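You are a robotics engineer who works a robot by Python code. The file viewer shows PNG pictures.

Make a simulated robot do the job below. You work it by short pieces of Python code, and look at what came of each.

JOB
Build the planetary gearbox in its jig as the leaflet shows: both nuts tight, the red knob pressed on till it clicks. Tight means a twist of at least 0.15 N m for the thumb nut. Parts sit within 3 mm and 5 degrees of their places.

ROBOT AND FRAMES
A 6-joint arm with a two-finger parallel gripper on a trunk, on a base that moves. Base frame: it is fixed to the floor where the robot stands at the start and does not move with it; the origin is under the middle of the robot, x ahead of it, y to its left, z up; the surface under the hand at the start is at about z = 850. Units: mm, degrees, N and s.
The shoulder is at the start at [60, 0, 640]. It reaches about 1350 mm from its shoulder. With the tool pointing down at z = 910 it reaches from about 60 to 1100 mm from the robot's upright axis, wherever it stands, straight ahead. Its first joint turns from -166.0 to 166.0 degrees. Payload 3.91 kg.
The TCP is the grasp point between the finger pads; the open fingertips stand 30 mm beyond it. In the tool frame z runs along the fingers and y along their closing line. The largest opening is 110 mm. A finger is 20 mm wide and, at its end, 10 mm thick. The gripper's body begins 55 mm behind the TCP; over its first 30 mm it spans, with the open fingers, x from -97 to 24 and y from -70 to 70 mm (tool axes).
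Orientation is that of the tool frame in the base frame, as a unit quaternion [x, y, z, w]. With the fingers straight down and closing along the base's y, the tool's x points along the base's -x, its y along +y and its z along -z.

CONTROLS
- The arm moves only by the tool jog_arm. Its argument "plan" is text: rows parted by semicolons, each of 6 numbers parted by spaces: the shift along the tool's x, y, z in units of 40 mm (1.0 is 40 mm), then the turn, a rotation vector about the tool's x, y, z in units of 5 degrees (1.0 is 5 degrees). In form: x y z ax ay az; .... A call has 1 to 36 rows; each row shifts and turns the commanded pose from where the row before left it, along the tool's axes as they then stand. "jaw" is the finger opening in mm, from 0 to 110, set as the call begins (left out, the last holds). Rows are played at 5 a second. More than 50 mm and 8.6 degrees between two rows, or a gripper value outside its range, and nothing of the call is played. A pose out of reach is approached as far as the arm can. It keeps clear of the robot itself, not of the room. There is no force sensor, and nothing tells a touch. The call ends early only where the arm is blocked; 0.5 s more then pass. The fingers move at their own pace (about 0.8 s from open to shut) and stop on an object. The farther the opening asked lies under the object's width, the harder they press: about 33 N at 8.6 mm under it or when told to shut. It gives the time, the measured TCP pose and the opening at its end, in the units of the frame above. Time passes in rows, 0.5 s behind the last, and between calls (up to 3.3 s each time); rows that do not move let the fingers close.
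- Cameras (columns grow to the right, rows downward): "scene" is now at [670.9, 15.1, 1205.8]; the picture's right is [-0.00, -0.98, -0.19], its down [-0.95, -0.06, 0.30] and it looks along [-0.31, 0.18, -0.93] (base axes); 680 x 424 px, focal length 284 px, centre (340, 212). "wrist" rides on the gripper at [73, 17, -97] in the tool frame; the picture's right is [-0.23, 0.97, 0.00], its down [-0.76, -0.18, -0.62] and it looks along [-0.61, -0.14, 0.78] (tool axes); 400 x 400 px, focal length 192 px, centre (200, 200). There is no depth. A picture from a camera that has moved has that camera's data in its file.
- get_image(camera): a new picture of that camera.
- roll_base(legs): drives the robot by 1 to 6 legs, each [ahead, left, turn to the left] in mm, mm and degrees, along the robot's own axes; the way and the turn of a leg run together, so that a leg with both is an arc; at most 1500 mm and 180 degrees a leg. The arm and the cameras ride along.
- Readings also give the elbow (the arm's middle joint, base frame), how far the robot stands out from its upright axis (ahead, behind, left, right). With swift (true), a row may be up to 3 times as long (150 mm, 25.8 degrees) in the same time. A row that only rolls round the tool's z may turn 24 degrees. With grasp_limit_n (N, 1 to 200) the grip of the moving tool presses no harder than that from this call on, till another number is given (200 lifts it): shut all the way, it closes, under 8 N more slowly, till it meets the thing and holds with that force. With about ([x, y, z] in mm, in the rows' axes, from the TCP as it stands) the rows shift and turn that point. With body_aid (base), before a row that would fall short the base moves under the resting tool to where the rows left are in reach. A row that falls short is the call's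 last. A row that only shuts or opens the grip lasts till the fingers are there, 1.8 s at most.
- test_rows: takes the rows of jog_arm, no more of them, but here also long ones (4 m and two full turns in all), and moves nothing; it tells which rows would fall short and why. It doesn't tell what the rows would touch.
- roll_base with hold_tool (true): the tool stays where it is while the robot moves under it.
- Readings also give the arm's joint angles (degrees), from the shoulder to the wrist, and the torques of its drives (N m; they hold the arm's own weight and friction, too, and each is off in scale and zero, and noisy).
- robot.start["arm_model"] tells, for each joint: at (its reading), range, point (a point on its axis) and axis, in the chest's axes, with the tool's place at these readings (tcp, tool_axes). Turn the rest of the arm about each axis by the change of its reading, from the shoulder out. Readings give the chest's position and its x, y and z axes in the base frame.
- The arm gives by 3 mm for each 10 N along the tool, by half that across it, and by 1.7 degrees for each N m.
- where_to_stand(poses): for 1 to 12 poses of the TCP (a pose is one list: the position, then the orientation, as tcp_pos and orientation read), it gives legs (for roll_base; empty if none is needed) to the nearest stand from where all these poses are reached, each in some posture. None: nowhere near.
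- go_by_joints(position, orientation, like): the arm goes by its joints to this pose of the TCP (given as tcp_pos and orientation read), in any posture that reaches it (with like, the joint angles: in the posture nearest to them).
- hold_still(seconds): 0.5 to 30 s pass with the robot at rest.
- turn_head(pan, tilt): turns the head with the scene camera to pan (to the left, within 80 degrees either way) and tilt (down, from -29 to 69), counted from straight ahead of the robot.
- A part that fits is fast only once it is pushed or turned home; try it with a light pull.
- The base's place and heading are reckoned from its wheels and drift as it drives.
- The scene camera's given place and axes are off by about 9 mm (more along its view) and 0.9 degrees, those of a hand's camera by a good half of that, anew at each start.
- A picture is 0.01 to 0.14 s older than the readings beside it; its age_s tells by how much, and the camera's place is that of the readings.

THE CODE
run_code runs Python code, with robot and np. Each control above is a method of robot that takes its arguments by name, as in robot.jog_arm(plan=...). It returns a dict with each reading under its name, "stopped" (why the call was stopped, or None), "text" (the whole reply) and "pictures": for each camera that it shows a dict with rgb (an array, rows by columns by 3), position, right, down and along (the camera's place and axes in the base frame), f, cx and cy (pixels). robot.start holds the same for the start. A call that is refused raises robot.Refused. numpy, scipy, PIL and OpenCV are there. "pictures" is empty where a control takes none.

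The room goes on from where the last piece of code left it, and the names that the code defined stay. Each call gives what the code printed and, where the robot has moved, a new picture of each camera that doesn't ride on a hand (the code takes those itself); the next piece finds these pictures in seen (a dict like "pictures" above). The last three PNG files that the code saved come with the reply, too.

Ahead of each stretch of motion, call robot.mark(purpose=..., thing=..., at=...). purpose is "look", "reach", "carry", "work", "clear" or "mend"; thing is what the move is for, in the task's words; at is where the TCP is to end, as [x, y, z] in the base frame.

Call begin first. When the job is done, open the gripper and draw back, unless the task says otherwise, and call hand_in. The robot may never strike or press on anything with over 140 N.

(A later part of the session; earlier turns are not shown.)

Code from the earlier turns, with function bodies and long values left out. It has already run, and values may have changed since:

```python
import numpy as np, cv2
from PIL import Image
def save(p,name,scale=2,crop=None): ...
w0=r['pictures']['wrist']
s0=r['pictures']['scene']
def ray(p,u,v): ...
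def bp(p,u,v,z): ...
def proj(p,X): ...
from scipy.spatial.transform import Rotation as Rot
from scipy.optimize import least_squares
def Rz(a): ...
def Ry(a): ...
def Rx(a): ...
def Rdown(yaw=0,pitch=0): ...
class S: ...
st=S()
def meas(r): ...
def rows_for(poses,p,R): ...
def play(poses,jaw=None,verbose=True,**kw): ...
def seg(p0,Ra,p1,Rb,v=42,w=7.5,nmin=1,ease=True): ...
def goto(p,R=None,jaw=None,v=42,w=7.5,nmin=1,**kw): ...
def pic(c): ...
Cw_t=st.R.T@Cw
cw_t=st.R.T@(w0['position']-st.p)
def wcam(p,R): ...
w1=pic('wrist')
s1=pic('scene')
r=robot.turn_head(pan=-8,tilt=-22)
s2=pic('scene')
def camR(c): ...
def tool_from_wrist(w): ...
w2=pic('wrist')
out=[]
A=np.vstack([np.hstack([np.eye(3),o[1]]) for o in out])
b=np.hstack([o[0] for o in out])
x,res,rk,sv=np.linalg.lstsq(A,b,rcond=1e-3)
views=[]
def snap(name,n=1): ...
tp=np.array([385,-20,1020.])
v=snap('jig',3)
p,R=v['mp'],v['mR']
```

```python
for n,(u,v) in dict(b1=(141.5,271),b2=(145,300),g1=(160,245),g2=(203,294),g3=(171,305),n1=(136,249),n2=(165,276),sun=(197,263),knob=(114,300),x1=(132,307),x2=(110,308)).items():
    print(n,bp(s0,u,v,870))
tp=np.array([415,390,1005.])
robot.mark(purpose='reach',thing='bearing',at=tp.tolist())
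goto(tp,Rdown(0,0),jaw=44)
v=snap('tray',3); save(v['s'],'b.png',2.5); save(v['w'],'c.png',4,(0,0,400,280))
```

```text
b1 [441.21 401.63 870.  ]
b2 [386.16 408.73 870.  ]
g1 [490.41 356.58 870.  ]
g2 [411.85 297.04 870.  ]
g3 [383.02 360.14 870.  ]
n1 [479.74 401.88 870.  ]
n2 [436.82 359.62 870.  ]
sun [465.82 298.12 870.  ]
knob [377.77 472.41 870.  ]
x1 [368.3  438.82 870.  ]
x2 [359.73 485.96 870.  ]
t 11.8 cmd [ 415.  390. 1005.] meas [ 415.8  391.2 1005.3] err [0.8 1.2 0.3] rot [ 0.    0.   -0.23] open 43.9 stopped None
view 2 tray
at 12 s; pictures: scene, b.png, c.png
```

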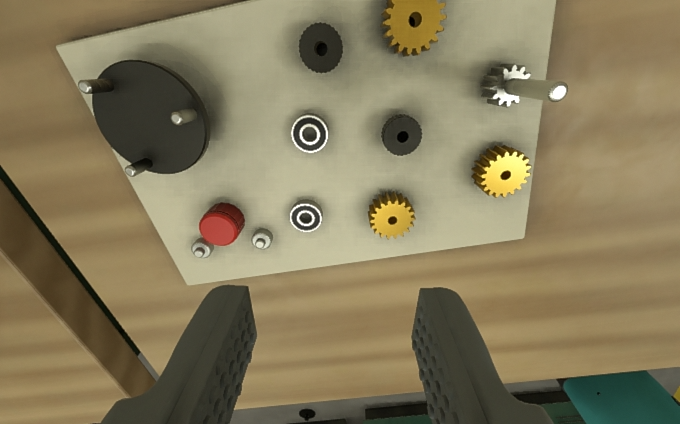

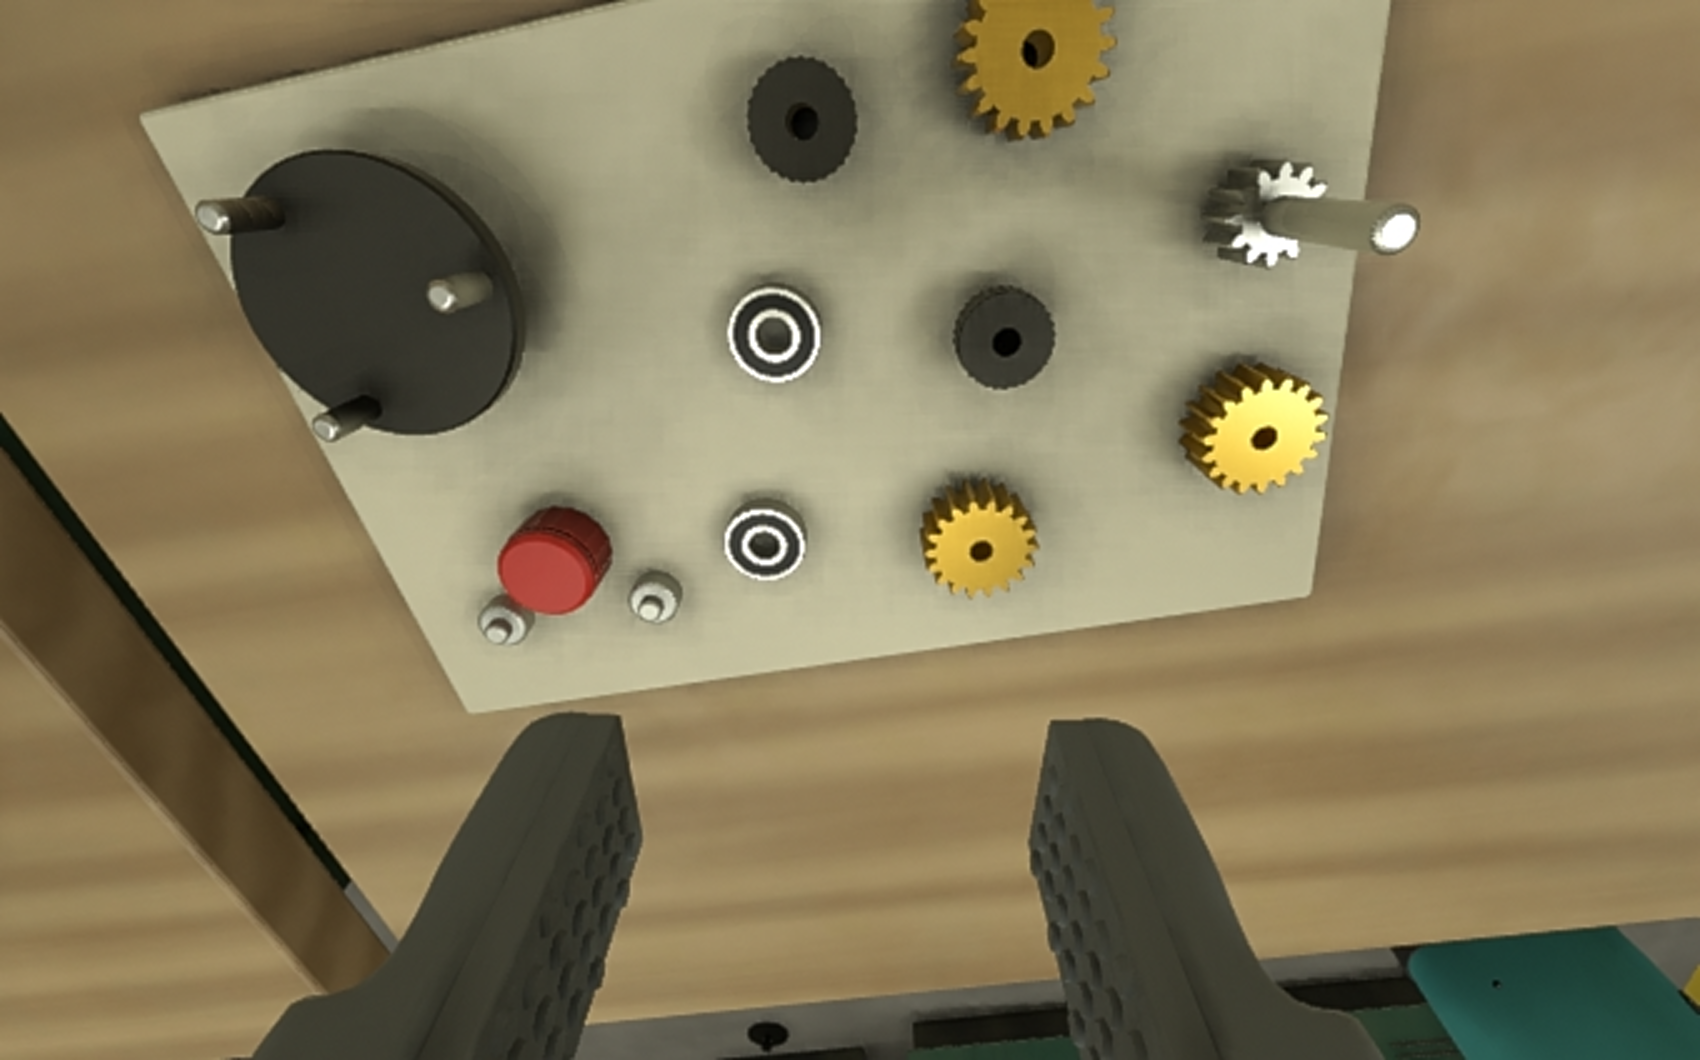

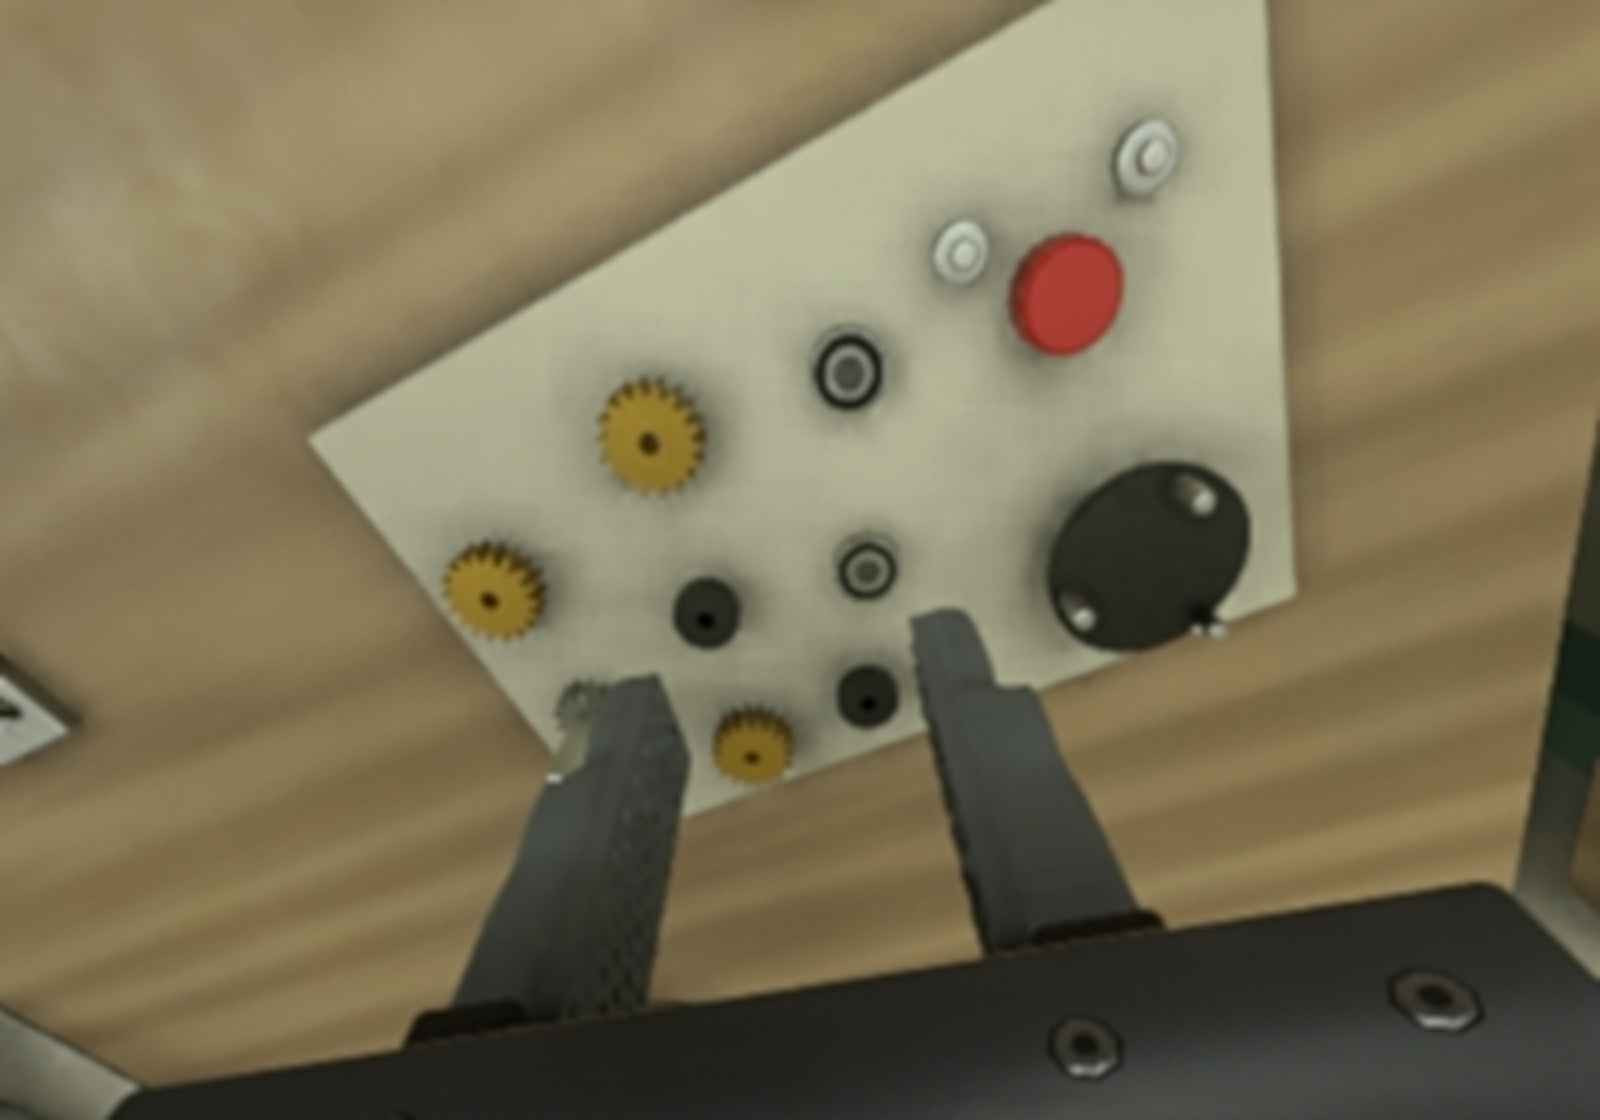

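```python
for v in views:
    w,s=v['w'],v['s']
    print(v['name'],'w in tool',v['mR'].T@(w['position']-v['mp']),'s in tool',v['mR'].T@(s['position']-v['mp']),'s in w',camR(w).T@(s['position']-w['position']),Rot.from_matrix(camR(w).T@camR(s)).as_rotvec(degrees=True), Rot.from_matrix(v['mR'].T@camR(w)@Cw_t.T).as_rotvec(degrees=True))
def grid(im,crop,scale,step=10):
    x0,y0,x1,y1=crop
    a=cv2.resize(np.ascontiguousarray(im[y0:y1,x0:x1]),None,fx=scale,fy=scale,interpolation=cv2.INTER_CUBIC)
    return a
a=np.hstack([grid(views[1]['s']['rgb'],(170,270,260,360),8),grid(views[1]['s']['rgb'],(420,270,510,360),8)])
Image.fromarray((255*(a/255.)**0.7).astype(np.uint8)).save('a.png')
a=grid(views[1]['w']['rgb'],(120,135,290,215),9)
Image.fromarray((255*(a/255.)**0.7).astype(np.uint8)).save('b.png')
save(views[0]['w'],'c.png',4,(0,0,400,280))
```

```text
leaf w in tool [ 72.57  18.05 -97.92] s in tool [-59.03   0.58 -27.53] s in w [ 13.01  59.33 137.43] [  1.8  -91.4  139.47] [-0.05  0.07  0.03]
jig w in tool [ 73.07  17.31 -96.6 ] s in tool [-58.8    0.64 -26.7 ] s in w [ 13.99  59.47 137.18] [  1.96 -91.43 139.59] [ 0.18  0.01 -0.02]
tray w in tool [ 71.37  16.41 -97.8 ] s in tool [-58.6   -0.27 -27.6 ] s in w [ 13.26  57.86 136.29] [  1.81 -91.55 139.57] [ 0.09 -0.01 -0.1 ]
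at 12 s; pictures: a.png, b.png, c.png
```

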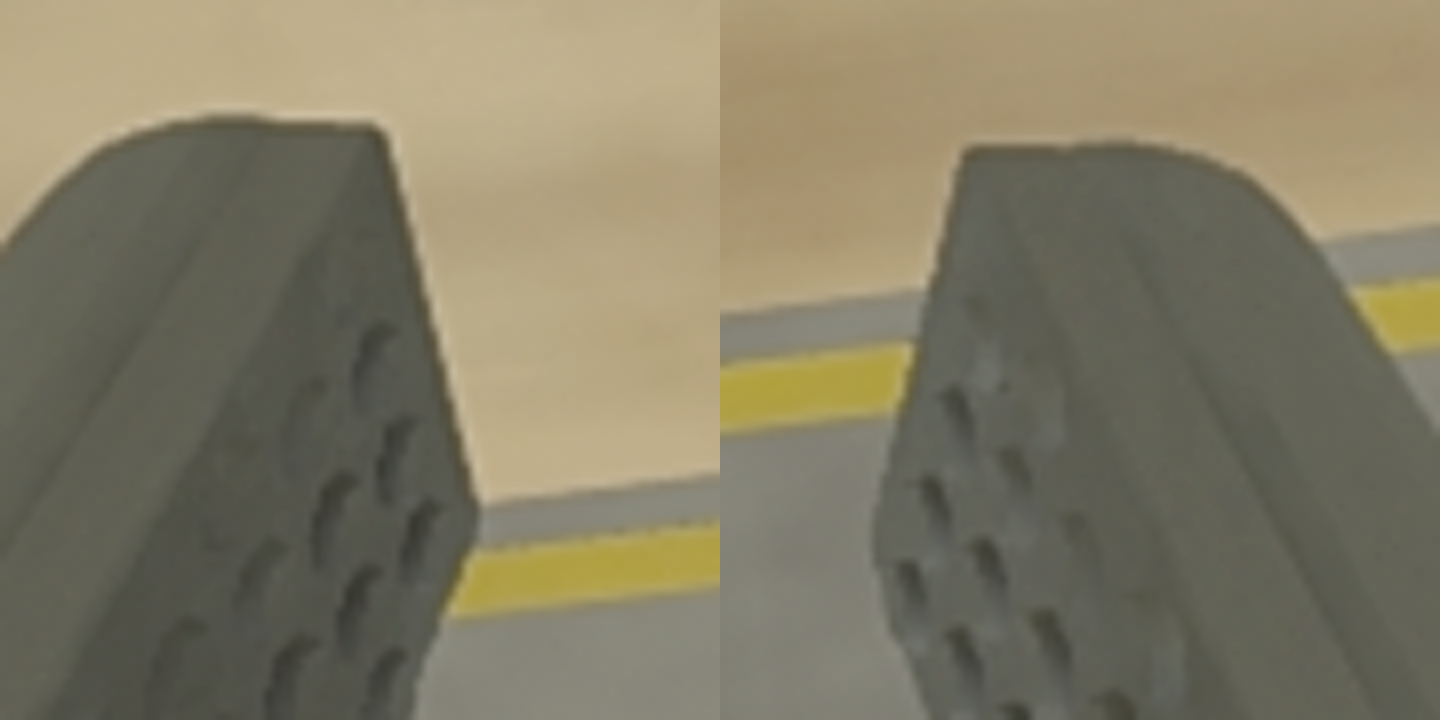

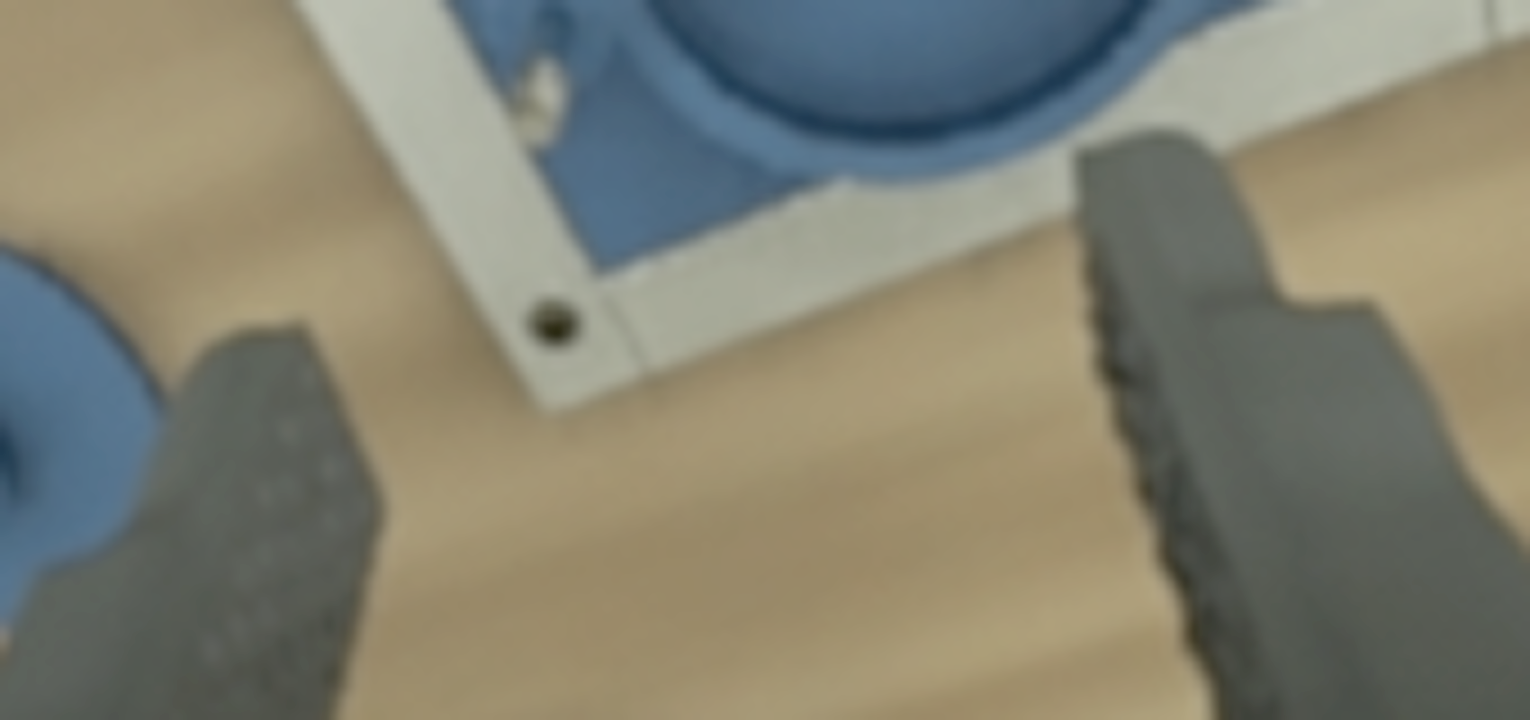

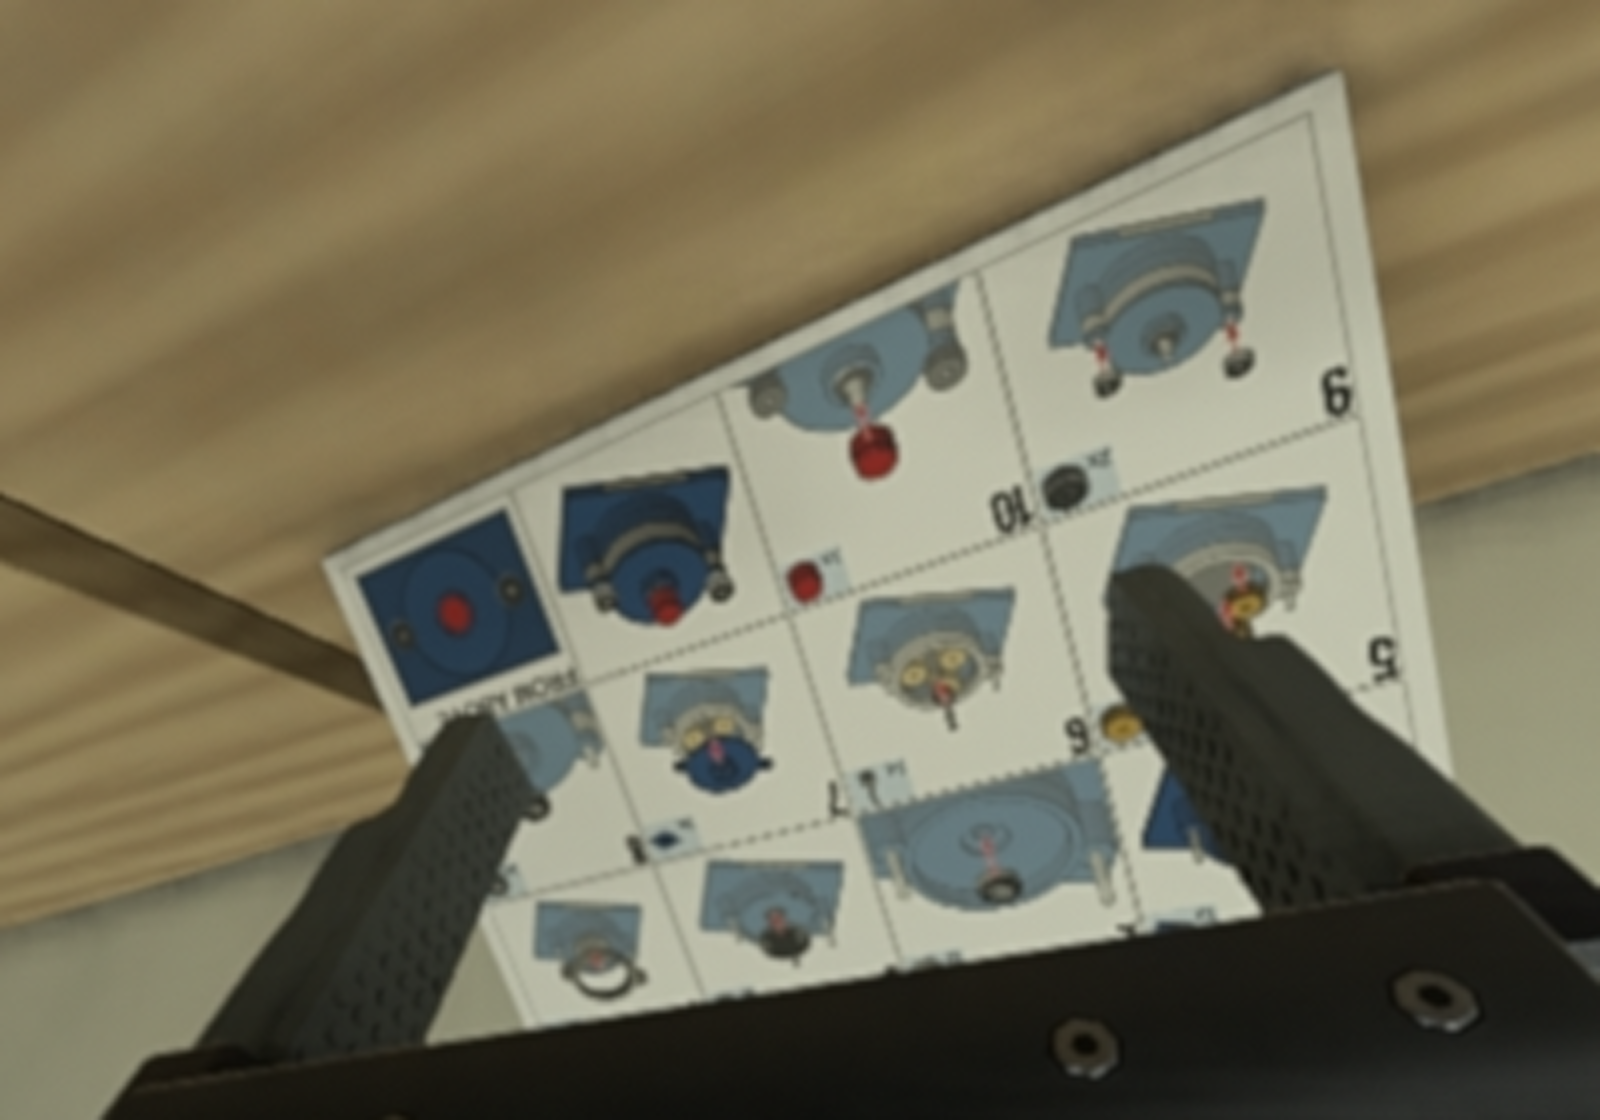

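```python
# nominal mounts
def meanR(Rs): return Rot.from_matrix(np.array(Rs)).mean().as_matrix()
nom={'w':(np.mean([v['mR'].T@(v['w']['position']-v['mp']) for v in views]+[cw_t],0),meanR([v['mR'].T@camR(v['w']) for v in views])),
     's':(np.mean([v['mR'].T@(v['s']['position']-v['mp']) for v in views],0),meanR([v['mR'].T@camR(v['s']) for v in views]))}
nom['w']=(np.array([72.6,17.1,-97.3]),nom['w'][1])
def fused(v):
    Rs=[v['mR']]+[camR(v[c])@nom[c][1].T for c in 'ws']; R=meanR(Rs)
    ps=[v['mp']]+[v[c]['position']-R@nom[c][0] for c in 'ws']
    return np.mean(ps,0),R
for v in views:
    v['p'],v['R']=fused(v); print(v['p']-v['cp'],Rot.from_matrix(v['R']@v['cR'].T).as_rotvec(degrees=True))
obs=[] # view,cam,name,u,v,sigma
def add(vi,c,sc,d,sig=0.5):
    for k,(u,v) in d.items(): obs.append((vi,c,k,u/sc,v/sc,sig))
add(1,'s',2,dict(A=(313,218),B=(826,115),C=(845,439),D=(441,500),jA=(264,173),jB=(855,47),jC=(870,469),jD=(434,532),stL=(380,453),stR=(769,390),seat=(595,357),lugN=(1271,249),boss=(1245,118)))
add(1,'w',3,dict(A=(876,378),B=(545,513),C=(415,289),D=(831,62),jA=(903,401),jB=(543,542),jC=(373,262),stL=(826,320),stR=(539,443),seat=(661,348),lugN=(238,504),boss=(328,560)))
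add(2,'s',2.5,dict(b1=(774,335),b2=(764,544),g2=(1265,438),g3=(981,550),g1=(1039,48),n1=(801,121),n2=(1007,342),x1=(651,608),x2=(498,633),knob=(549,570),sun=(1396,229),p1=(212,216),p2=(442,297),p3=(326,428),tA=(140,117),tD=(471,713),tC=(1310,594)))
add(2,'w',4,dict(b1=(867,570),b2=(848,372),g2=(489,600),g3=(649,443),g1=(752,757),n1=(869,703),n2=(706,620),x1=(963,254),x2=(1153,157),knob=(1069,295),sun=(553,777),p1=(1218,630),p2=(1084,617),p3=(1203,499),tA=(1296,595),tC=(308,438),jA=(72,727)))
add(0,'s',2,dict(BL=(310,416),BR=(1153,253),l1=(318,403),l2=(1079,189),l3=(954,270),l4=(1147,234),l5=(1227,90),l6=(1002,128),l7=(527,361),l8=(734,322),l9=(944,282),l10=(702,171),lugF=(446,573),lugN=(587,746),boss=(509,664),jB=(277,611)))
add(0,'w',4,dict(BL=(1340,71),BR=(323,562),l1=(1309,113),l2=(455,613),l3=(506,509),l4=(357,577),l5=(410,708),l6=(559,653),l7=(978,271),l8=(718,396),l9=(512,493),l10=(804,581)))
add(1,'w',3,dict(BL=(581,662)))
add('0','s',2,dict(A=(659,607),B=(892,599),C=(904,733),D=(684,729),jA=(644,589),jB=(906,577),jC=(918,749),jD=(676,744),lugF=(1038,563),lugN=(1131,676),boss=(1092,630),BL=(936,445),tA=(144,476),tD=(219,645),tC=(466,639),b1=(282,543),b2=(290,600),g1=(319,489),g2=(407,588),g3=(342,612),n1=(272,498),n2=(331,553),sun=(352,555),knob=(227,602),p1=(136,520),p2=(179,539),p3=(157,565),r1=(353,157),r2=(471,271)),0.7)
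add('0','w',2,dict(B=(277,7),jB=(281,37),lugF=(205,96),boss=(137,48),BL=(316,172),BR=(24,336),r1=(701,254),r2=(634,205)),0.7)
fobs=[]
def addf(vi,c,sc,d):
    for (sx,sy),(u,v) in d.items(): fobs.append((vi,c,sx,sy,u/sc,v/sc))
addf(1,'s',1,{(-1,1):(218.1,285.5),(1,1):(230.25,335.0),(-1,-1):(450.4,288.25),(1,-1):(438.6,337.25)})
addf(1,'w',1,{(1,-1):(153.9,170.6),(-1,-1):(162.9,191.1),(1,1):(239.4,151.8)})
addf(0,'s',2,{(-1,1):(252,573),(1,1):(297,668),(-1,-1):(1088,582),(1,-1):(1044,679)})
addf(0,'w',4,{(1,-1):(491,713),(-1,-1):(535,788),(1,1):(1107,578),(-1,1):(1109,672)})
addf(2,'s',2.5,{(-1,1):(621,716),(1,1):(643,836),(-1,-1):(1051,720),(1,-1):(1029,843)})
addf(2,'w',4,{(1,-1):(657,673),(-1,-1):(690,755),(1,1):(911,617)})
def rv(w): return Rot.from_rotvec(np.radians(w)).as_matrix()
F={'w':(192.2,200.,200.),'s':(284.2,340.,212.)}
def mkcam(p,R,c,m):
    t,C,f=m; C=R@C; return dict(position=p+R@t,right=C[:,0],down=C[:,1],along=C[:,2],f=f,cx=F[c][1],cy=F[c][2])
p00,R00=meas(robot.start)
def tri(cs):
    A=np.zeros((3,3)); b=np.zeros(3)
    for cam,u,v in cs:
        d=ray(cam,u,v); M=np.eye(3)-np.outer(d,d); A+=M; b+=M@cam['position']
    return np.linalg.solve(A,b)
names=sorted({o[2] for o in obs}); vids=[0,1,2,'0']
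def rawcam(vi,c): return {'w':w0,'s':s0}[c] if vi=='0' else views[vi][c]
X0=np.array([tri([(rawcam(o[0],o[1]),o[3],o[4]) for o in obs if o[2]==n]) for n in names])
def unpack(x):
    m={}
    for i,c in enumerate('ws'):
        d=x[7*i:7*i+7]; m[c]=(nom[c][0]+nom[c][1]@d[:3],nom[c][1]@rv(d[3:6]),F[c][0]*(1+d[6]/100))
    cams={}
    for j,vi in enumerate(vids):
        d=x[23+6*j:29+6*j]
        p,R=(p00,R00) if vi=='0' else (views[vi]['p'],views[vi]['R'])
        p=p+d[:3]; R=rv(d[3:])@R
        for c in 'ws': cams[vi,c]=mkcam(p,R,c,m[c])
        if vi=='0':
            d2=x[17:23]; C=camR(s0); cams[vi,'s']=mkcam(s0['position']+d2[:3],rv(d2[3:])@C,'s',(x[7:10],rv(x[10:13]),m['s'][2]))
    return m,cams,x[23+6*len(vids):].reshape(-1,3)
def resid(x,show=False):
    m,cams,X=unpack(x); r=[]
    for vi,c,n,u,v,sg in obs:
        e=proj(cams[vi,c],X[names.index(n)])-[u,v]; r+=list(e/sg)
        if show and np.abs(e).max()>0.6: print(vi,c,n,e)
    for vi,c,sx,sy,u,v in fobs:
        e=proj(mkcam(np.zeros(3),np.eye(3),c,m[c]),[sx*(10+x[14]),sy*(views[vi]['open']/2+x[15]),30+x[16]])-[u,v]; r+=list(e/0.6)
        if show: print('f',vi,c,sx,sy,e)
    r+=list(x[:3]/3)+list(x[3:6]/0.4)+[x[6]/0.3]+list(x[7:10]/5)+list(x[10:13]/0.6)+[x[13]/0.3]+[x[14]/1,x[15]/0.5,x[16]/0.3]+list(x[17:20]/0.7)+list(x[20:23]/0.15)
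    for j in range(len(vids)): r+=list(x[23+6*j:26+6*j]/0.4)+list(x[26+6*j:29+6*j]/0.1)
    return np.array(r)
x0=np.r_[np.zeros(23+6*len(vids)),X0.ravel()]
sol=least_squares(resid,x0,loss='soft_l1'); x=sol.x
print(sol.cost,len(sol.fun)); print(x[:7],x[7:14],x[14:17],x[17:23]); print(x[23:47].reshape(-1,6))
resid(x,True); mount,cams,X=unpack(x); P=dict(zip(names,X))
for n in names: print(n,P[n])
print(mount)
```

```text
[-1.01  0.45 -0.23] [ 0.2  -0.14 -0.04]
[-1.24 -0.46  1.68] [-0.05 -0.02 -0.24]
[1.15 0.77 0.58] [-0.02 -0.01 -0.21]
50.28212912695125 341
[ 1.05 -0.94  4.34  0.11  0.    0.31 -0.06] [ 2.32 -2.86 -2.56  0.34 -0.38 -0.44  0.16] [-0.5   1.01  0.01] [ 0.12 -0.07 -0.41 -0.07 -0.09 -0.06]
[[ 0.09  0.    0.1   0.04 -0.01  0.02]
 [ 0.06  0.05 -0.26  0.02 -0.   -0.05]
 [-0.14  0.06  0.17 -0.05  0.03 -0.02]
 [-0.04 -0.09  0.09 -0.05  0.01  0.01]]
1 s boss [-0.04  0.82]
1 w jB [-0.33 -0.64]
1 w stL [0.61 0.13]
1 w stR [-0.79  0.11]
1 w lugN [0.05 0.82]
1 w boss [0.46 0.99]
2 w sun [0.56 1.24]
0 s BL [-0.44 -0.77]
0 s jB [-0.13  0.72]
0 w l4 [-1.33  0.72]
0 w l5 [ 0.62 -0.59]
0 w l6 [ 0.88 -0.3 ]
1 w BL [-1.42 -0.13]
0 s jA [-0.73 -0.44]
0 s jC [0.23 0.61]
0 s BL [-0.88  0.11]
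0 s tA [-0.78 -0.64]
0 s sun [ 0.98 -0.38]
0 s knob [ 0.74 -0.08]
0 w B [ 0.31 -0.84]
0 w jB [-0.68  0.73]
0 w boss [-0.21  1.13]
0 w BL [-0.43 -0.84]
f 1 s -1 1 [-0.15  0.77]
f 1 s 1 1 [ 0.01 -0.04]
f 1 s -1 -1 [0.12 0.33]
f 1 s 1 -1 [0.23 0.04]
f 1 w 1 -1 [-0.09 -0.11]
f 1 w -1 -1 [-0.   -0.11]
f 1 w 1 1 [-0.3 -0. ]
f 0 s -1 1 [-0.01 -1.15]
f 0 s 1 1 [-0.77  0.04]
f 0 s -1 -1 [-0.03 -1.48]
f 0 s 1 -1 [ 0.56 -1.28]
f 0 w 1 -1 [-0.01 -0.95]
f 0 w -1 -1 [ 0.17 -0.17]
f 0 w 1 1 [-0.38 -0.87]
f 0 w -1 1 [-1.12  0.16]
f 2 s -1 1 [-0.14  0.17]
f 2 s 1 1 [0.26 0.86]
f 2 s -1 -1 [-0.49  0.28]
f 2 s 1 -1 [-0.21 -0.22]
f 2 w 1 -1 [ 0.12 -0.07]
f 2 w -1 -1 [0.21 0.26]
f 2 w 1 1 [-0.47  0.14]
A [420.96  96.25 859.08]
B [449.81 -63.7  859.41]
BL [558.3  -76.27 856.35]
BR [ 639.14 -480.94  860.93]
C [341.01 -83.74 859.  ]
D [312.17  76.39 859.29]
b1 [442.13 407.83 865.63]
b2 [386.63 413.18 865.77]
boss [ 448.28 -180.54  865.86]
g1 [497.14 354.55 873.28]
g2 [420.2  292.01 873.94]
g3 [389.22 356.26 873.3 ]
jA [434.17 108.53 857.69]
jB [466.8  -70.47 856.79]
jC [328.39 -94.91 859.94]
jD [295.53  82.87 858.89]
knob [381.99 469.71 872.32]
l1 [562.7  -84.65 863.47]
l10 [ 638.13 -261.88  930.45]
l2 [ 651.07 -422.25  896.75]
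l3 [ 625.87 -380.43  870.85]
l4 [ 643.5  -469.7   871.61]
l5 [ 675.73 -461.94  923.87]
l6 [ 660.39 -376.15  923.18]
l7 [ 583.3  -181.67  863.8 ]
l8 [ 601.48 -278.79  867.6 ]
l9 [ 621.13 -376.34  868.28]
lugF [ 485.12 -146.78  856.36]
lugN [ 411.06 -214.12  856.19]
n1 [485.28 399.68 872.74]
n2 [442.54 355.1  873.69]
p1 [469.71 501.96 898.4 ]
p2 [456.14 464.79 898.7 ]
p3 [430.62 495.11 898.39]
r1 [726.48 295.2  856.26]
r2 [657.32 216.09 863.63]
seat [380.92   6.42 877.14]
stL [372.03  55.86 923.49]
stR [389.3  -43.18 921.63]
sun [468.46 301.04 908.13]
tA [486.67 543.55 857.76]
tC [367.29 257.35 859.06]
tD [320.88 511.87 859.4 ]
x1 [367.62 445.45 868.47]
x2 [359.63 489.6  869.57]
{'w': (array([ 70.43,  17.68, -93.32]), array([[-0.23, -0.76, -0.61],
       [ 0.97, -0.18, -0.14],
       [-0.  , -0.62,  0.78]]), np.float64(192.08986254799825)), 's': (array([-62.54,  -2.  , -28.21]), array([[-0.  ,  0.89,  0.46],
       [-1.  , -0.01,  0.01],
       [ 0.01, -0.46,  0.89]]), np.float64(284.65704230561283))}
at 12 s; pictures: none, as the robot has not moved
```

```python
from scipy.ndimage import map_coordinates, gaussian_filter1d
def sample(im,uv):
    return np.stack([map_coordinates(im[...,k],[uv[...,1]-0.5,uv[...,0]-0.5],order=1,mode='nearest') for k in range(im.shape[2])],-1)
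def find_edges(rgb,uv,nrm,rng=3,pol=0,thr=3,sm=0.6):
    im=rgb.astype(float); 
    if im.ndim==2: im=im[...,None]
    ts=np.arange(-rng-1.5,rng+1.51,0.25); tang=np.stack([-nrm[:,1],nrm[:,0]],1)
    pr=np.mean([sample(im,uv[:,None]+ts[None,:,None]*nrm[:,None]+k*tang[:,None]) for k in (-0.7,0,0.7)],0)
    g=gaussian_filter1d(pr,sm*4,axis=1,order=1,mode='nearest')*4
    mag=np.sqrt((g**2).mean(-1)) if pol==0 else pol*g.mean(-1)
    ok=[];off=[];stg=[]
    for m in mag:
        mm=m.copy(); mm[np.abs(ts)>rng]=-1e9; i=int(np.argmax(mm)); a,b,c=m[i-1:i+2]
        good=b>=a and b>=c and b>thr
        off.append(ts[i]+(0.25*0.5*(a-c)/(a-2*b+c) if good and a-2*b+c<0 else 0)); ok.append(good); stg.append(b)
    ok=np.array(ok)&(uv[:,0]>3)&(uv[:,1]>3)&(uv[:,0]<im.shape[1]-3)&(uv[:,1]<im.shape[0]-3)
    return uv+np.array(off)[:,None]*nrm,ok,np.array(stg)
def line_edges(rgb,a,b,n=40,rng=3,pol=0):
    a=np.array(a,float);b=np.array(b,float); t=np.linspace(0.03,0.97,n); uv=a+(b-a)*t[:,None]; d=(b-a)/np.linalg.norm(b-a); nr=np.tile([-d[1],d[0]],(n,1))
    e,ok,_=find_edges(rgb,uv,nr,rng,pol); o=(e-uv)@nr[0]
    c=np.polyfit(t[ok]-0.5,o[ok],2); return c,np.std(o[ok]-np.polyval(c,t[ok]-0.5)),ok.sum()
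print(line_edges(views[0]['w']['rgb'],(335,17.7),(80.7,140.5)))
print(line_edges(views[0]['w']['rgb'],(335,17.7),(362,190)))
print(line_edges(views[2]['w']['rgb'],(77,109.5),(262,0)))
print(line_edges(views[2]['w']['rgb'],(324,148),(316.5,0)))
print(line_edges(views[0]['s']['rgb'],(155,208),(576,126.5)))
print(line_edges(views[0]['s']['rgb'],(155,208),(0,35)))
print(line_edges(views[2]['s']['rgb'],(56,47),(188.4,285)))
print(line_edges(views[2]['s']['rgb'],(524,237.6),(556,0)))
print(line_edges(views[1]['s']['rgb'],(132,86.5),(427.5,23.5)))
print(line_edges(s0['rgb'],(130,397),(680,423)))
```

```text
(array([-0.88, -0.01,  0.38]), np.float64(0.05215630142010784), np.int64(40))
(array([ 0.68, -0.21, -0.61]), np.float64(0.05946773877573016), np.int64(40))
(array([0.03, 0.96, 0.16]), np.float64(0.05480041501931153), np.int64(40))
(array([-0.04,  0.1 , -0.24]), np.float64(0.09720116342249623), np.int64(40))
(array([-0.15, -0.44, -0.11]), np.float64(0.05381993197259278), np.int64(40))
(array([-13.64,   4.31,   2.06]), np.float64(0.6988547288347209), np.int64(27))
(array([0.17, 0.94, 0.7 ]), np.float64(0.6580994830076649), np.int64(39))
(array([0.9 , 0.11, 0.15]), np.float64(0.4780363286968028), np.int64(36))
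(array([ 1.43, -0.08, -0.58]), np.float64(0.21715197756897134), np.int64(40))
(array([0.15, 5.36, 2.5 ]), np.float64(0.16800625274498993), np.int64(21))
at 12 s; pictures: none, as the robot has not moved
```

```python
def circ(c,r,a0=0,a1=360,n=None,R=None):
    if n is None: n=48
    a=np.radians(np.linspace(a0,a1,n,endpoint=(a1-a0)<360))
    q=np.stack([np.cos(a),np.sin(a),0*a],1); t=np.stack([-np.sin(a),np.cos(a),0*a],1)
    if R is not None: q=q@R.T; t=t@R.T
    return np.asarray(c,float)+r*q,t
def line(a,b,n=20,t0=0.05,t1=0.95):
    a=np.asarray(a,float);b=np.asarray(b,float); t=np.linspace(t0,t1,n)[:,None]; return a+(b-a)*t,np.tile((b-a)/np.linalg.norm(b-a),(n,1))
def fit(model,x0,prior=None,rngs=(3,2,1.2,1.2),sig=0.2,thr=2.5,verbose=False):
    # model(x)-> list of (cam(with rgb), (pts,tan), pol, name); pol>0: brighter on the inside of a circle seen from above
    x=np.array(x0,float)
    for rg in rngs:
        E=[]
        for cam,(pts,tan),pol,nm in model(x):
            uv=proj(cam,pts); d=proj(cam,pts+0.01*tan)-uv; d/=np.linalg.norm(d,axis=1)[:,None]; nr=np.stack([d[:,1],-d[:,0]],1)
            e,ok,sg=find_edges(cam['rgb'],uv,nr,rg,pol,thr); E.append((e,nr,ok,nm))
        def res(x):
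            r=[((proj(cam,pts)-e)*nr).sum(1)[ok]/sig for (cam,(pts,tan),pol,nm),(e,nr,ok,_) in zip(model(x),E)]
            r=np.concatenate(r); r=np.sign(r)*np.sqrt(np.log1p(r*r/2)*2)
            return np.r_[r,prior(x)] if prior else r
        sol=least_squares(res,x,x_scale=1.0,diff_step=None,method='trf'); x=sol.x
    info=[]
    for (cam,(pts,tan),pol,nm),(e,nr,ok,_) in zip(model(x),E):
        r=((proj(cam,pts)-e)*nr).sum(1)[ok]; info.append('%s:%d/%d %.2f'%(nm,(np.abs(r)<0.5).sum(),len(ok),np.median(np.abs(r)) if len(r) else -1))
    if verbose: print(' | '.join(info))
    try: fit.sd=np.sqrt(np.diag(np.linalg.inv(sol.jac.T@sol.jac)))
    except Exception: fit.sd=None
    return x
def overlay(cam,curves,crop=None,scale=4,gamma=1.0,col=(255,0,0)):
    im=cam['rgb']; crop=crop or (0,0,im.shape[1],im.shape[0]); x0,y0,x1,y1=[int(c) for c in crop]
    x0=max(x0,0);y0=max(y0,0)
    a=cv2.resize(np.ascontiguousarray(im[y0:y1,x0:x1]),None,fx=scale,fy=scale,interpolation=cv2.INTER_CUBIC)
    a=(255*(a/255.)**gamma).astype(np.uint8)
    for c in curves:
        pts=c[0] if isinstance(c,tuple) else np.atleast_2d(c)
        for u,v in (proj(cam,pts)-[x0,y0])*scale:
            if abs(u)<1e4 and abs(v)<1e4: cv2.circle(a,(int(round((u-.5)*16)),int(round((v-.5)*16))),18,col,-1,cv2.LINE_AA,4)
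    return a
def around(cam,X,h):
    u,v=proj(cam,X); return (int(u-h),int(v-h),int(u+h),int(v+h))
def hs(*ims):
    H=max(i.shape[0] for i in ims); return np.hstack([np.pad(i,((0,H-i.shape[0]),(0,4),(0,0))) for i in ims])
def out(a,name='a.png'): Image.fromarray(a).save(name)
for (vi,c),cam in cams.items(): cam['rgb']=rawcam(vi,c)['rgb']
cs,cw=cams[1,'s'],cams[1,'w']
for nm,(a,b) in dict(rim_out=([(442,350),(734,355),(590,218),(600,491)],[(546,345),(783,335),(665,215),(655,466)]),).items():
    for z in (880,885,890,895):
        A=np.array([bp(cs,u/2,v/2,z) for u,v in a]);B=np.array([bp(cw,u/3,v/3,z) for u,v in b])
        print(z,(A[2,0]+A[3,0])/2,(A[0,1]+A[1,1])/2,A[2,0]-A[3,0],A[0,1]-A[1,1],(B[2,0]+B[3,0])/2)
def m(x):
    return [(cam,circ([x[0],x[1],x[2]],r),0,n) for cam in (cs,cw) for r,n in ((x[3],'out'),(x[4],'in'))]+[(cam,circ([x[0],x[1],x[5]],x[6],n=24),0,'seat') for cam in (cs,cw)]
xh=fit(m,[380.9,6.4,889,42.5,37.5,878,11],rngs=(4,3,2,1.2),verbose=True); print(xh,fit.sd)
cur=[c[1] for c in m(xh)]
out(hs(overlay(cs,cur,(180,90,400,260),5),overlay(cw,cur,(165,60,290,170),7)))
```

```text
880 377.40216043445685 8.027426187544535 92.78587019807287 92.23519237826511 383.10230045985736
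885 379.43350780405 7.121349992569122 90.0513645965944 89.51691588127917 381.6182151890174
890 381.46485517364323 6.2152737975937065 87.31685899511592 86.79863938429324 380.1341299181775
895 383.49620254323645 5.3091976026182905 84.5823533936375 84.08036288730732 378.6500446473376
out:31/48 0.42 | in:44/48 0.32 | out:42/48 0.23 | in:47/48 0.17 | seat:24/24 0.13 | seat:24/24 0.14
[381.12   6.29 889.59  43.64  38.55 879.35  11.76] [0.02 0.02 0.07 0.03 0.02 0.11 0.03]
at 12 s; pictures: a.png
```

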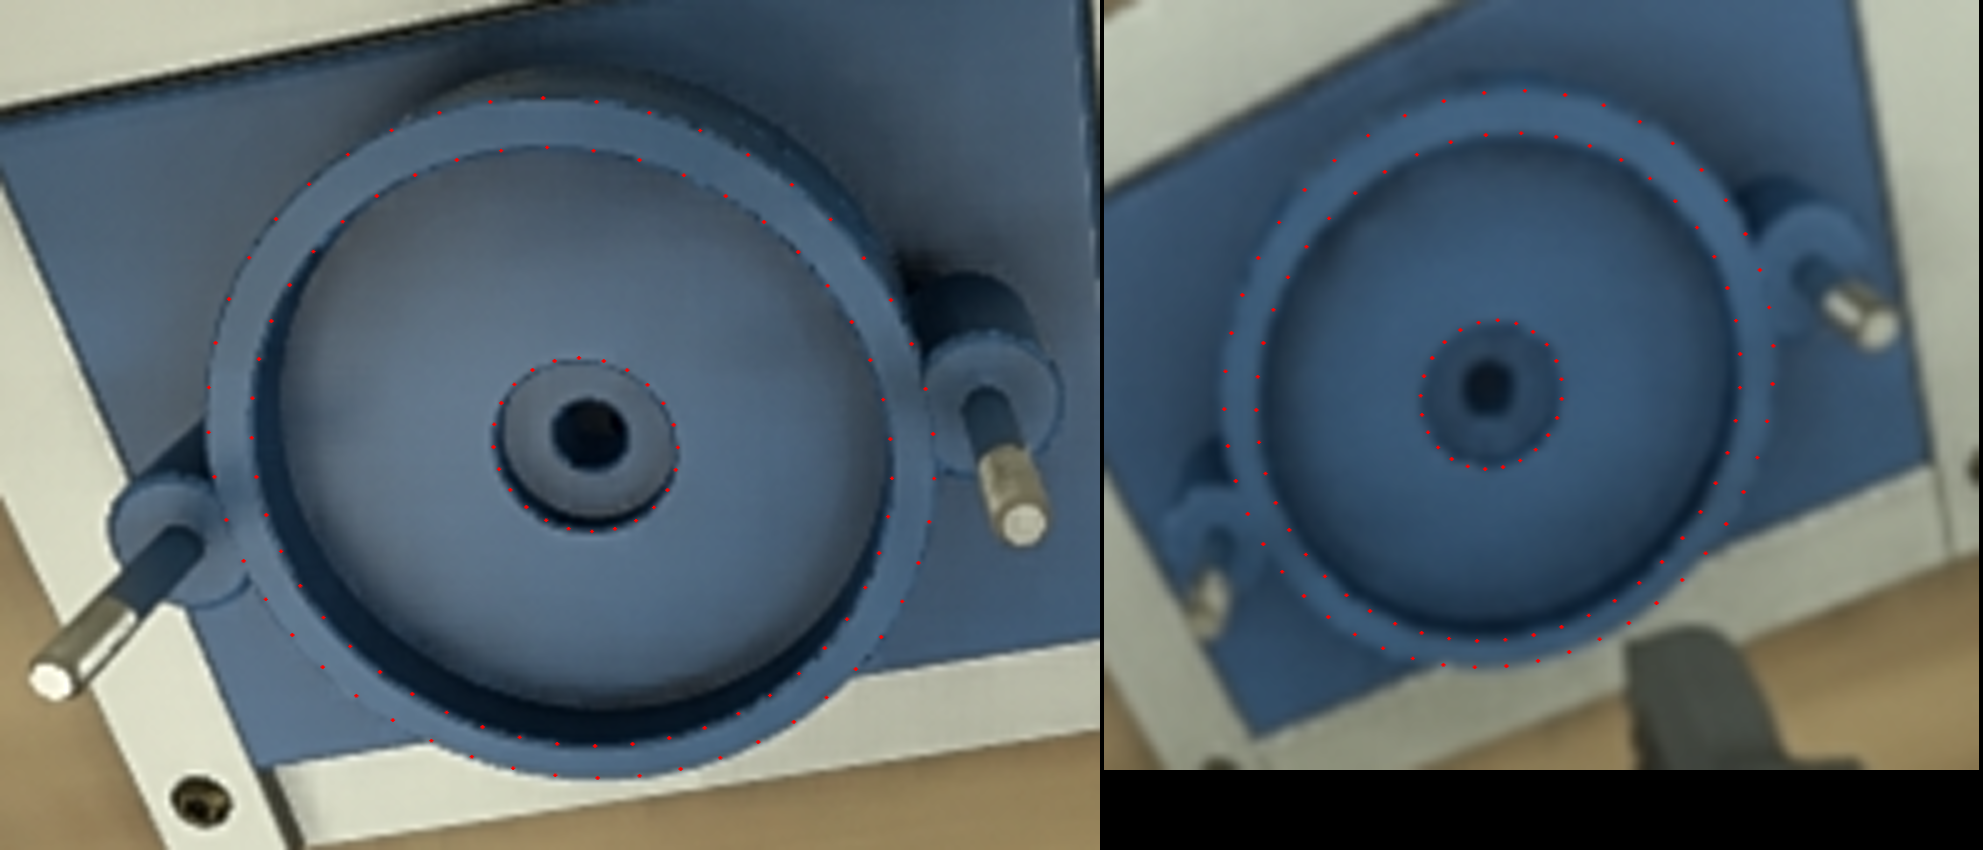

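```python
class Par:
    def __init__(s): s.idx={}; s.x=[]; s.mu=[]; s.sg=[]
    def add(s,n,v,sg=1e3,mu=None):
        v=np.atleast_1d(np.array(v,float)); sg=np.ones(len(v))*sg; mu=v if mu is None else np.ones(len(v))*mu
        if n in s.idx:
            i=s.idx[n]; s.x[i]=list(v); s.mu[i]=list(mu); s.sg[i]=list(sg); return
        s.idx[n]=slice(len(s.x),len(s.x)+len(v)); s.x+=list(v); s.mu+=list(mu); s.sg+=list(sg)
    def get(s,x=None):
        x=np.array(s.x) if x is None else x
        return {n:x[i] for n,i in s.idx.items()}
G=Par()
G.add('w',x[:7],[3,3,3,.4,.4,.4,.3],0); G.add('s',x[7:14],[5,5,5,.6,.6,.6,.3],0); G.add('fing',x[14:17],[1,0.7,0.3],0)
for j in range(3): G.add('v%d'%j,x[23+6*j:29+6*j],[.35]*3+[.08]*3,0)
G.add('jig',[381,6.4,859,10.2,70.3,90.7,55.3,81.2,5,5])
G.add('hous',[381.1,6.3,889.6,43.6,38.5,879.4,11.76,43.6,38.5,11.76])
G.add('cover',[448.2,-180.5,856.3,43.6,866,15.6,11.7])
G.add('tray',[*P['tC'][:2],858.8,10.3,171,258.5])
G.add('b1',[*P['b1'],9.6,6.2,9.6,6.2]); G.add('b2',[*P['b2']])
for n in('g1','g2','g3'): G.add(n,P[n])
G.add('gr',[3.3,3.3])
G.add('car',[452.1,487.3,880,33])
for n in ['BL','l1','l2','l7','l8','l9','l10','l3','x1','x2','stL','stR','p1','p2','p3']: G.add('P'+n,P[n])
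def mounts(q):
    return {c:(nom[c][0]+nom[c][1]@q[c][:3],nom[c][1]@rv(q[c][3:6]),F[c][0]*(1+q[c][6]/100)) for c in 'ws'}
def vcam(q,m,vi,c):
    v=views[vi]; d=q.get('v%d'%vi,np.zeros(6)); cam=mkcam(v['p']+d[:3],rv(d[3:])@v['R'],c,m[c]); cam['rgb']=v[c]['rgb']; return cam
def jigcurves(q,cam,c,tag,edges=(0,1,2,3),screws=(0,1,2,3)):
    j=q['jig']; R=Rz(j[3]); o=j[:3]; L=[]
    cs=[o+R@[sx*j[4],sy*j[5],0] for sx,sy in((1,1),(1,-1),(-1,-1),(-1,1))]
    for i in edges:
        if i in(0,2): L+=[(cam,line(cs[i],cs[(i+1)%4],4,0.015,0.09),0,tag+'je%d'%i),(cam,line(cs[i],cs[(i+1)%4],4,0.91,0.985),0,tag+'je%d'%i)]
        else: L.append((cam,line(cs[i],cs[(i+1)%4],12),0,tag+'je%d'%i))
    for i in screws:
        sx,sy=((1,1),(1,-1),(-1,-1),(-1,1))[i]; L.append((cam,circ(o+R@[sx*j[6],sy*j[7],0],j[8+(c=='w')],n=12),0,tag+'sc%d'%i))
    return L
def houscurves(q,cam,c,tag,seat=True):
    h=q['hous']; k=h[7:10] if c=='w' else h[[3,4,6]]
    L=[(cam,circ(h[:3],k[0],a,a+130,12),0,tag+'ho') for a in(-55,125)]+[(cam,circ(h[:3],k[1],n=30),0,tag+'hi')]
    if seat: L.append((cam,circ([h[0],h[1],h[5]],k[2],n=20),0,tag+'seat'))
    return L
def traycurves(q,cam,c,tag,edges):
    t=q['tray']; R=Rz(t[3]); cs=[t[:3]+R@[a*t[4],b*t[5],0] for a,b in((0,0),(1,0),(1,1),(0,1))]
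    return [(cam,line(cs[i],cs[(i+1)%4],12,a,b),0,tag+'te%d'%i) for i,a,b in edges]
def bearcurves(q,cam,c,tag,which=('b1','b2')):
    b=q['b1']; k=b[5:7] if c=='w' else b[3:5]
    return [(cam,circ(q[n][:3],r,n=16),0,tag+n) for n in which for r in k]
def gmodel(x):
    q=G.get(x); m=mounts(q); L=[]
    for c in 'sw':
        cam=vcam(q,m,1,c); L+=jigcurves(q,cam,c,'1'+c)+houscurves(q,cam,c,'1'+c)
        cam=vcam(q,m,2,c); L+=bearcurves(q,cam,c,'2'+c)
        L+=traycurves(q,cam,c,'2'+c,[(0,.03,.7),(3,.03,.97),(2,.03,.3),(2,.7,.97),(1,.55,.97)] if c=='s' else [(0,.03,.25),(3,.3,.97),(2,.03,.8),(1,.1,.4)])
        for n in('g1','g2','g3'): L.append((cam,circ(q[n],q['gr'][int(c=='w')],n=10),0,'2'+c+n))
    cv=q['cover']
    for vi,c,a0,a1 in((0,'s',60,200),(0,'s',240,380),(1,'s',70,200),(1,'w',240,380)):
        cam=vcam(q,m,vi,c); L.append((cam,circ(cv[:3],cv[3],a0,a1,12),0,'%d%scov'%(vi,c)))
    for vi,c in((0,'s'),(1,'s'),(1,'w')):
        cam=vcam(q,m,vi,c); L+=[(cam,circ([cv[0],cv[1],cv[4]],r,n=16),0,'%d%sboss'%(vi,c)) for r in cv[5:7]]
    for f in extra: L+=f(q,m)
    return L
extra=[]
def gprior(x):
    q=G.get(x); m=mounts(q); r=list((x-np.array(G.mu))/np.array(G.sg))
    for vi,c,n,u,v,sg in obs:
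        if 'P'+n in q and vi!='0': r+=list((proj(vcam(q,m,vi,c),q['P'+n])-[u,v])/0.5)
    f=q['fing']
    for vi,c,sx,sy,u,v in fobs:
        r+=list((proj(mkcam(np.zeros(3),np.eye(3),c,m[c]),[sx*(10+f[0]),sy*(views[vi]['open']/2+f[1]),30+f[2]])-[u,v])/0.6)
    return np.array(r)
import time; t0=time.time()
xg=fit(gmodel,G.x,gprior,rngs=(2.5,1.5,1.0),sig=0.3,verbose=True); G.x=list(xg); q=G.get(); print(time.time()-t0)
sd=G.get(fit.sd)
for n in q: print(n,q[n], sd[n] if n in 'ws' else '')
m=mounts(q); L=gmodel(xg)
def ov(L,tag,**k):
    LL=[l for l in L if l[3].startswith(tag)]; return overlay(LL[0][0],[l[1] for l in LL],**k)
out(ov(L,'1s',scale=2.5),'a.png'); out(ov(L,'2s',scale=2.5),'b.png'); out(hs(ov(L,'1w',scale=3,crop=(60,0,330,220)),ov(L,'2w',scale=3,crop=(60,0,340,220))),'c.png')
```

```text
1sje0:4/4 0.29 | 1sje0:4/4 0.28 | 1sje1:12/12 0.13 | 1sje2:4/4 0.43 | 1sje2:4/4 0.25 | 1sje3:11/12 0.21 | 1ssc0:12/12 0.18 | 1ssc1:12/12 0.14 | 1ssc2:12/12 0.11 | 1ssc3:12/12 0.19 | 1sho:12/12 0.30 | 1sho:7/12 0.48 | 1shi:27/30 0.20 | 1sseat:20/20 0.11 | 2sb1:16/16 0.08 | 2sb1:16/16 0.08 | 2sb2:16/16 0.08 | 2sb2:16/16 0.07 | 2ste0:11/12 0.14 | 2ste3:12/12 0.07 | 2ste2:8/12 0.10 | 2ste2:12/12 0.05 | 2ste1:4/12 0.22 | 2sg1:10/10 0.10 | 2sg2:10/10 0.14 | 2sg3:10/10 0.07 | 1wje0:4/4 0.18 | 1wje0:4/4 0.03 | 1wje1:12/12 0.18 | 1wje2:4/4 0.18 | 1wje2:1/4 0.04 | 1wje3:12/12 0.16 | 1wsc0:12/12 0.06 | 1wsc1:12/12 0.17 | 1wsc2:12/12 0.10 | 1wsc3:12/12 0.14 | 1who:12/12 0.09 | 1who:11/12 0.26 | 1whi:30/30 0.10 | 1wseat:20/20 0.09 | 2wb1:16/16 0.11 | 2wb1:16/16 0.07 | 2wb2:16/16 0.12 | 2wb2:16/16 0.05 | 2wte0:12/12 0.03 | 2wte3:12/12 0.04 | 2wte2:12/12 0.14 | 2wte1:10/12 0.19 | 2wg1:10/10 0.02 | 2wg2:10/10 0.06 | 2wg3:10/10 0.09 | 0scov:4/12 0.98 | 0scov:12/12 0.16 | 1scov:12/12 0.09 | 1wcov:9/12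 0.04 | 0sboss:16/16 0.13 | 0sboss:16/16 0.12 | 1sboss:12/16 0.27 | 1sboss:12/16 0.21 | 1wboss:8/16 0.25 | 1wboss:11/16 0.15
65.96386051177979
w [ 0.85 -1.37  3.39 -0.08  0.04  0.39  0.25] [0.24 0.33 0.58 0.09 0.07 0.08 0.19]
s [ 2.23 -2.73 -2.71  0.51 -0.35 -0.52  0.08] [0.14 0.2  0.38 0.07 0.07 0.06 0.17]
fing [-0.52  1.09  0.05] 
v0 [ 0.14  0.1   0.15  0.   -0.03  0.  ] 
v1 [-0.14 -0.1  -0.15  0.02  0.03 -0.04] 
v2 [ 0.    0.    0.   -0.05 -0.03  0.  ] 
jig [381.21   6.22 859.7   10.36  70.57  90.46  55.15  81.18   4.84   4.41] 
hous [381.19   6.19 889.44  43.72  38.75 879.43  11.81  43.92  38.46  11.67] 
cover [ 448.65 -180.77  856.61   42.85  866.28   15.4    11.68] 
tray [367.55 256.7  858.64  10.4  171.2  260.4 ] 
b1 [442.82 407.73 866.72   9.41   6.05   9.19   6.41] 
b2 [387.35 412.92 866.62] 
g1 [497.61 354.97 874.6 ] 
g2 [420.97 292.01 873.79] 
g3 [389.92 356.17 873.58] 
gr [2.95 2.48] 
car [452.1 487.3 880.   33. ] 
PBL [558.94 -75.9  856.21] 
Pl1 [563.25 -84.8  863.92] 
Pl2 [ 652.33 -422.82  897.01] 
Pl7 [ 583.98 -181.73  864.25] 
Pl8 [ 602.35 -278.92  867.9 ] 
Pl9 [ 622.21 -376.65  868.59] 
Pl10 [ 638.78 -261.86  930.98] 
Pl3 [ 627.05 -380.9   870.95] 
Px1 [368.13 445.44 868.01] 
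Px2 [360.1  489.63 869.15] 
PstL [371.97  55.74 923.59] 
PstR [389.38 -43.29 921.62] 
Pp1 [470.18 501.93 898.67] 
Pp2 [456.65 464.72 899.  ] 
Pp3 [431.12 495.02 898.5 ]
at 12 s; pictures: a.png, b.png, c.png
```

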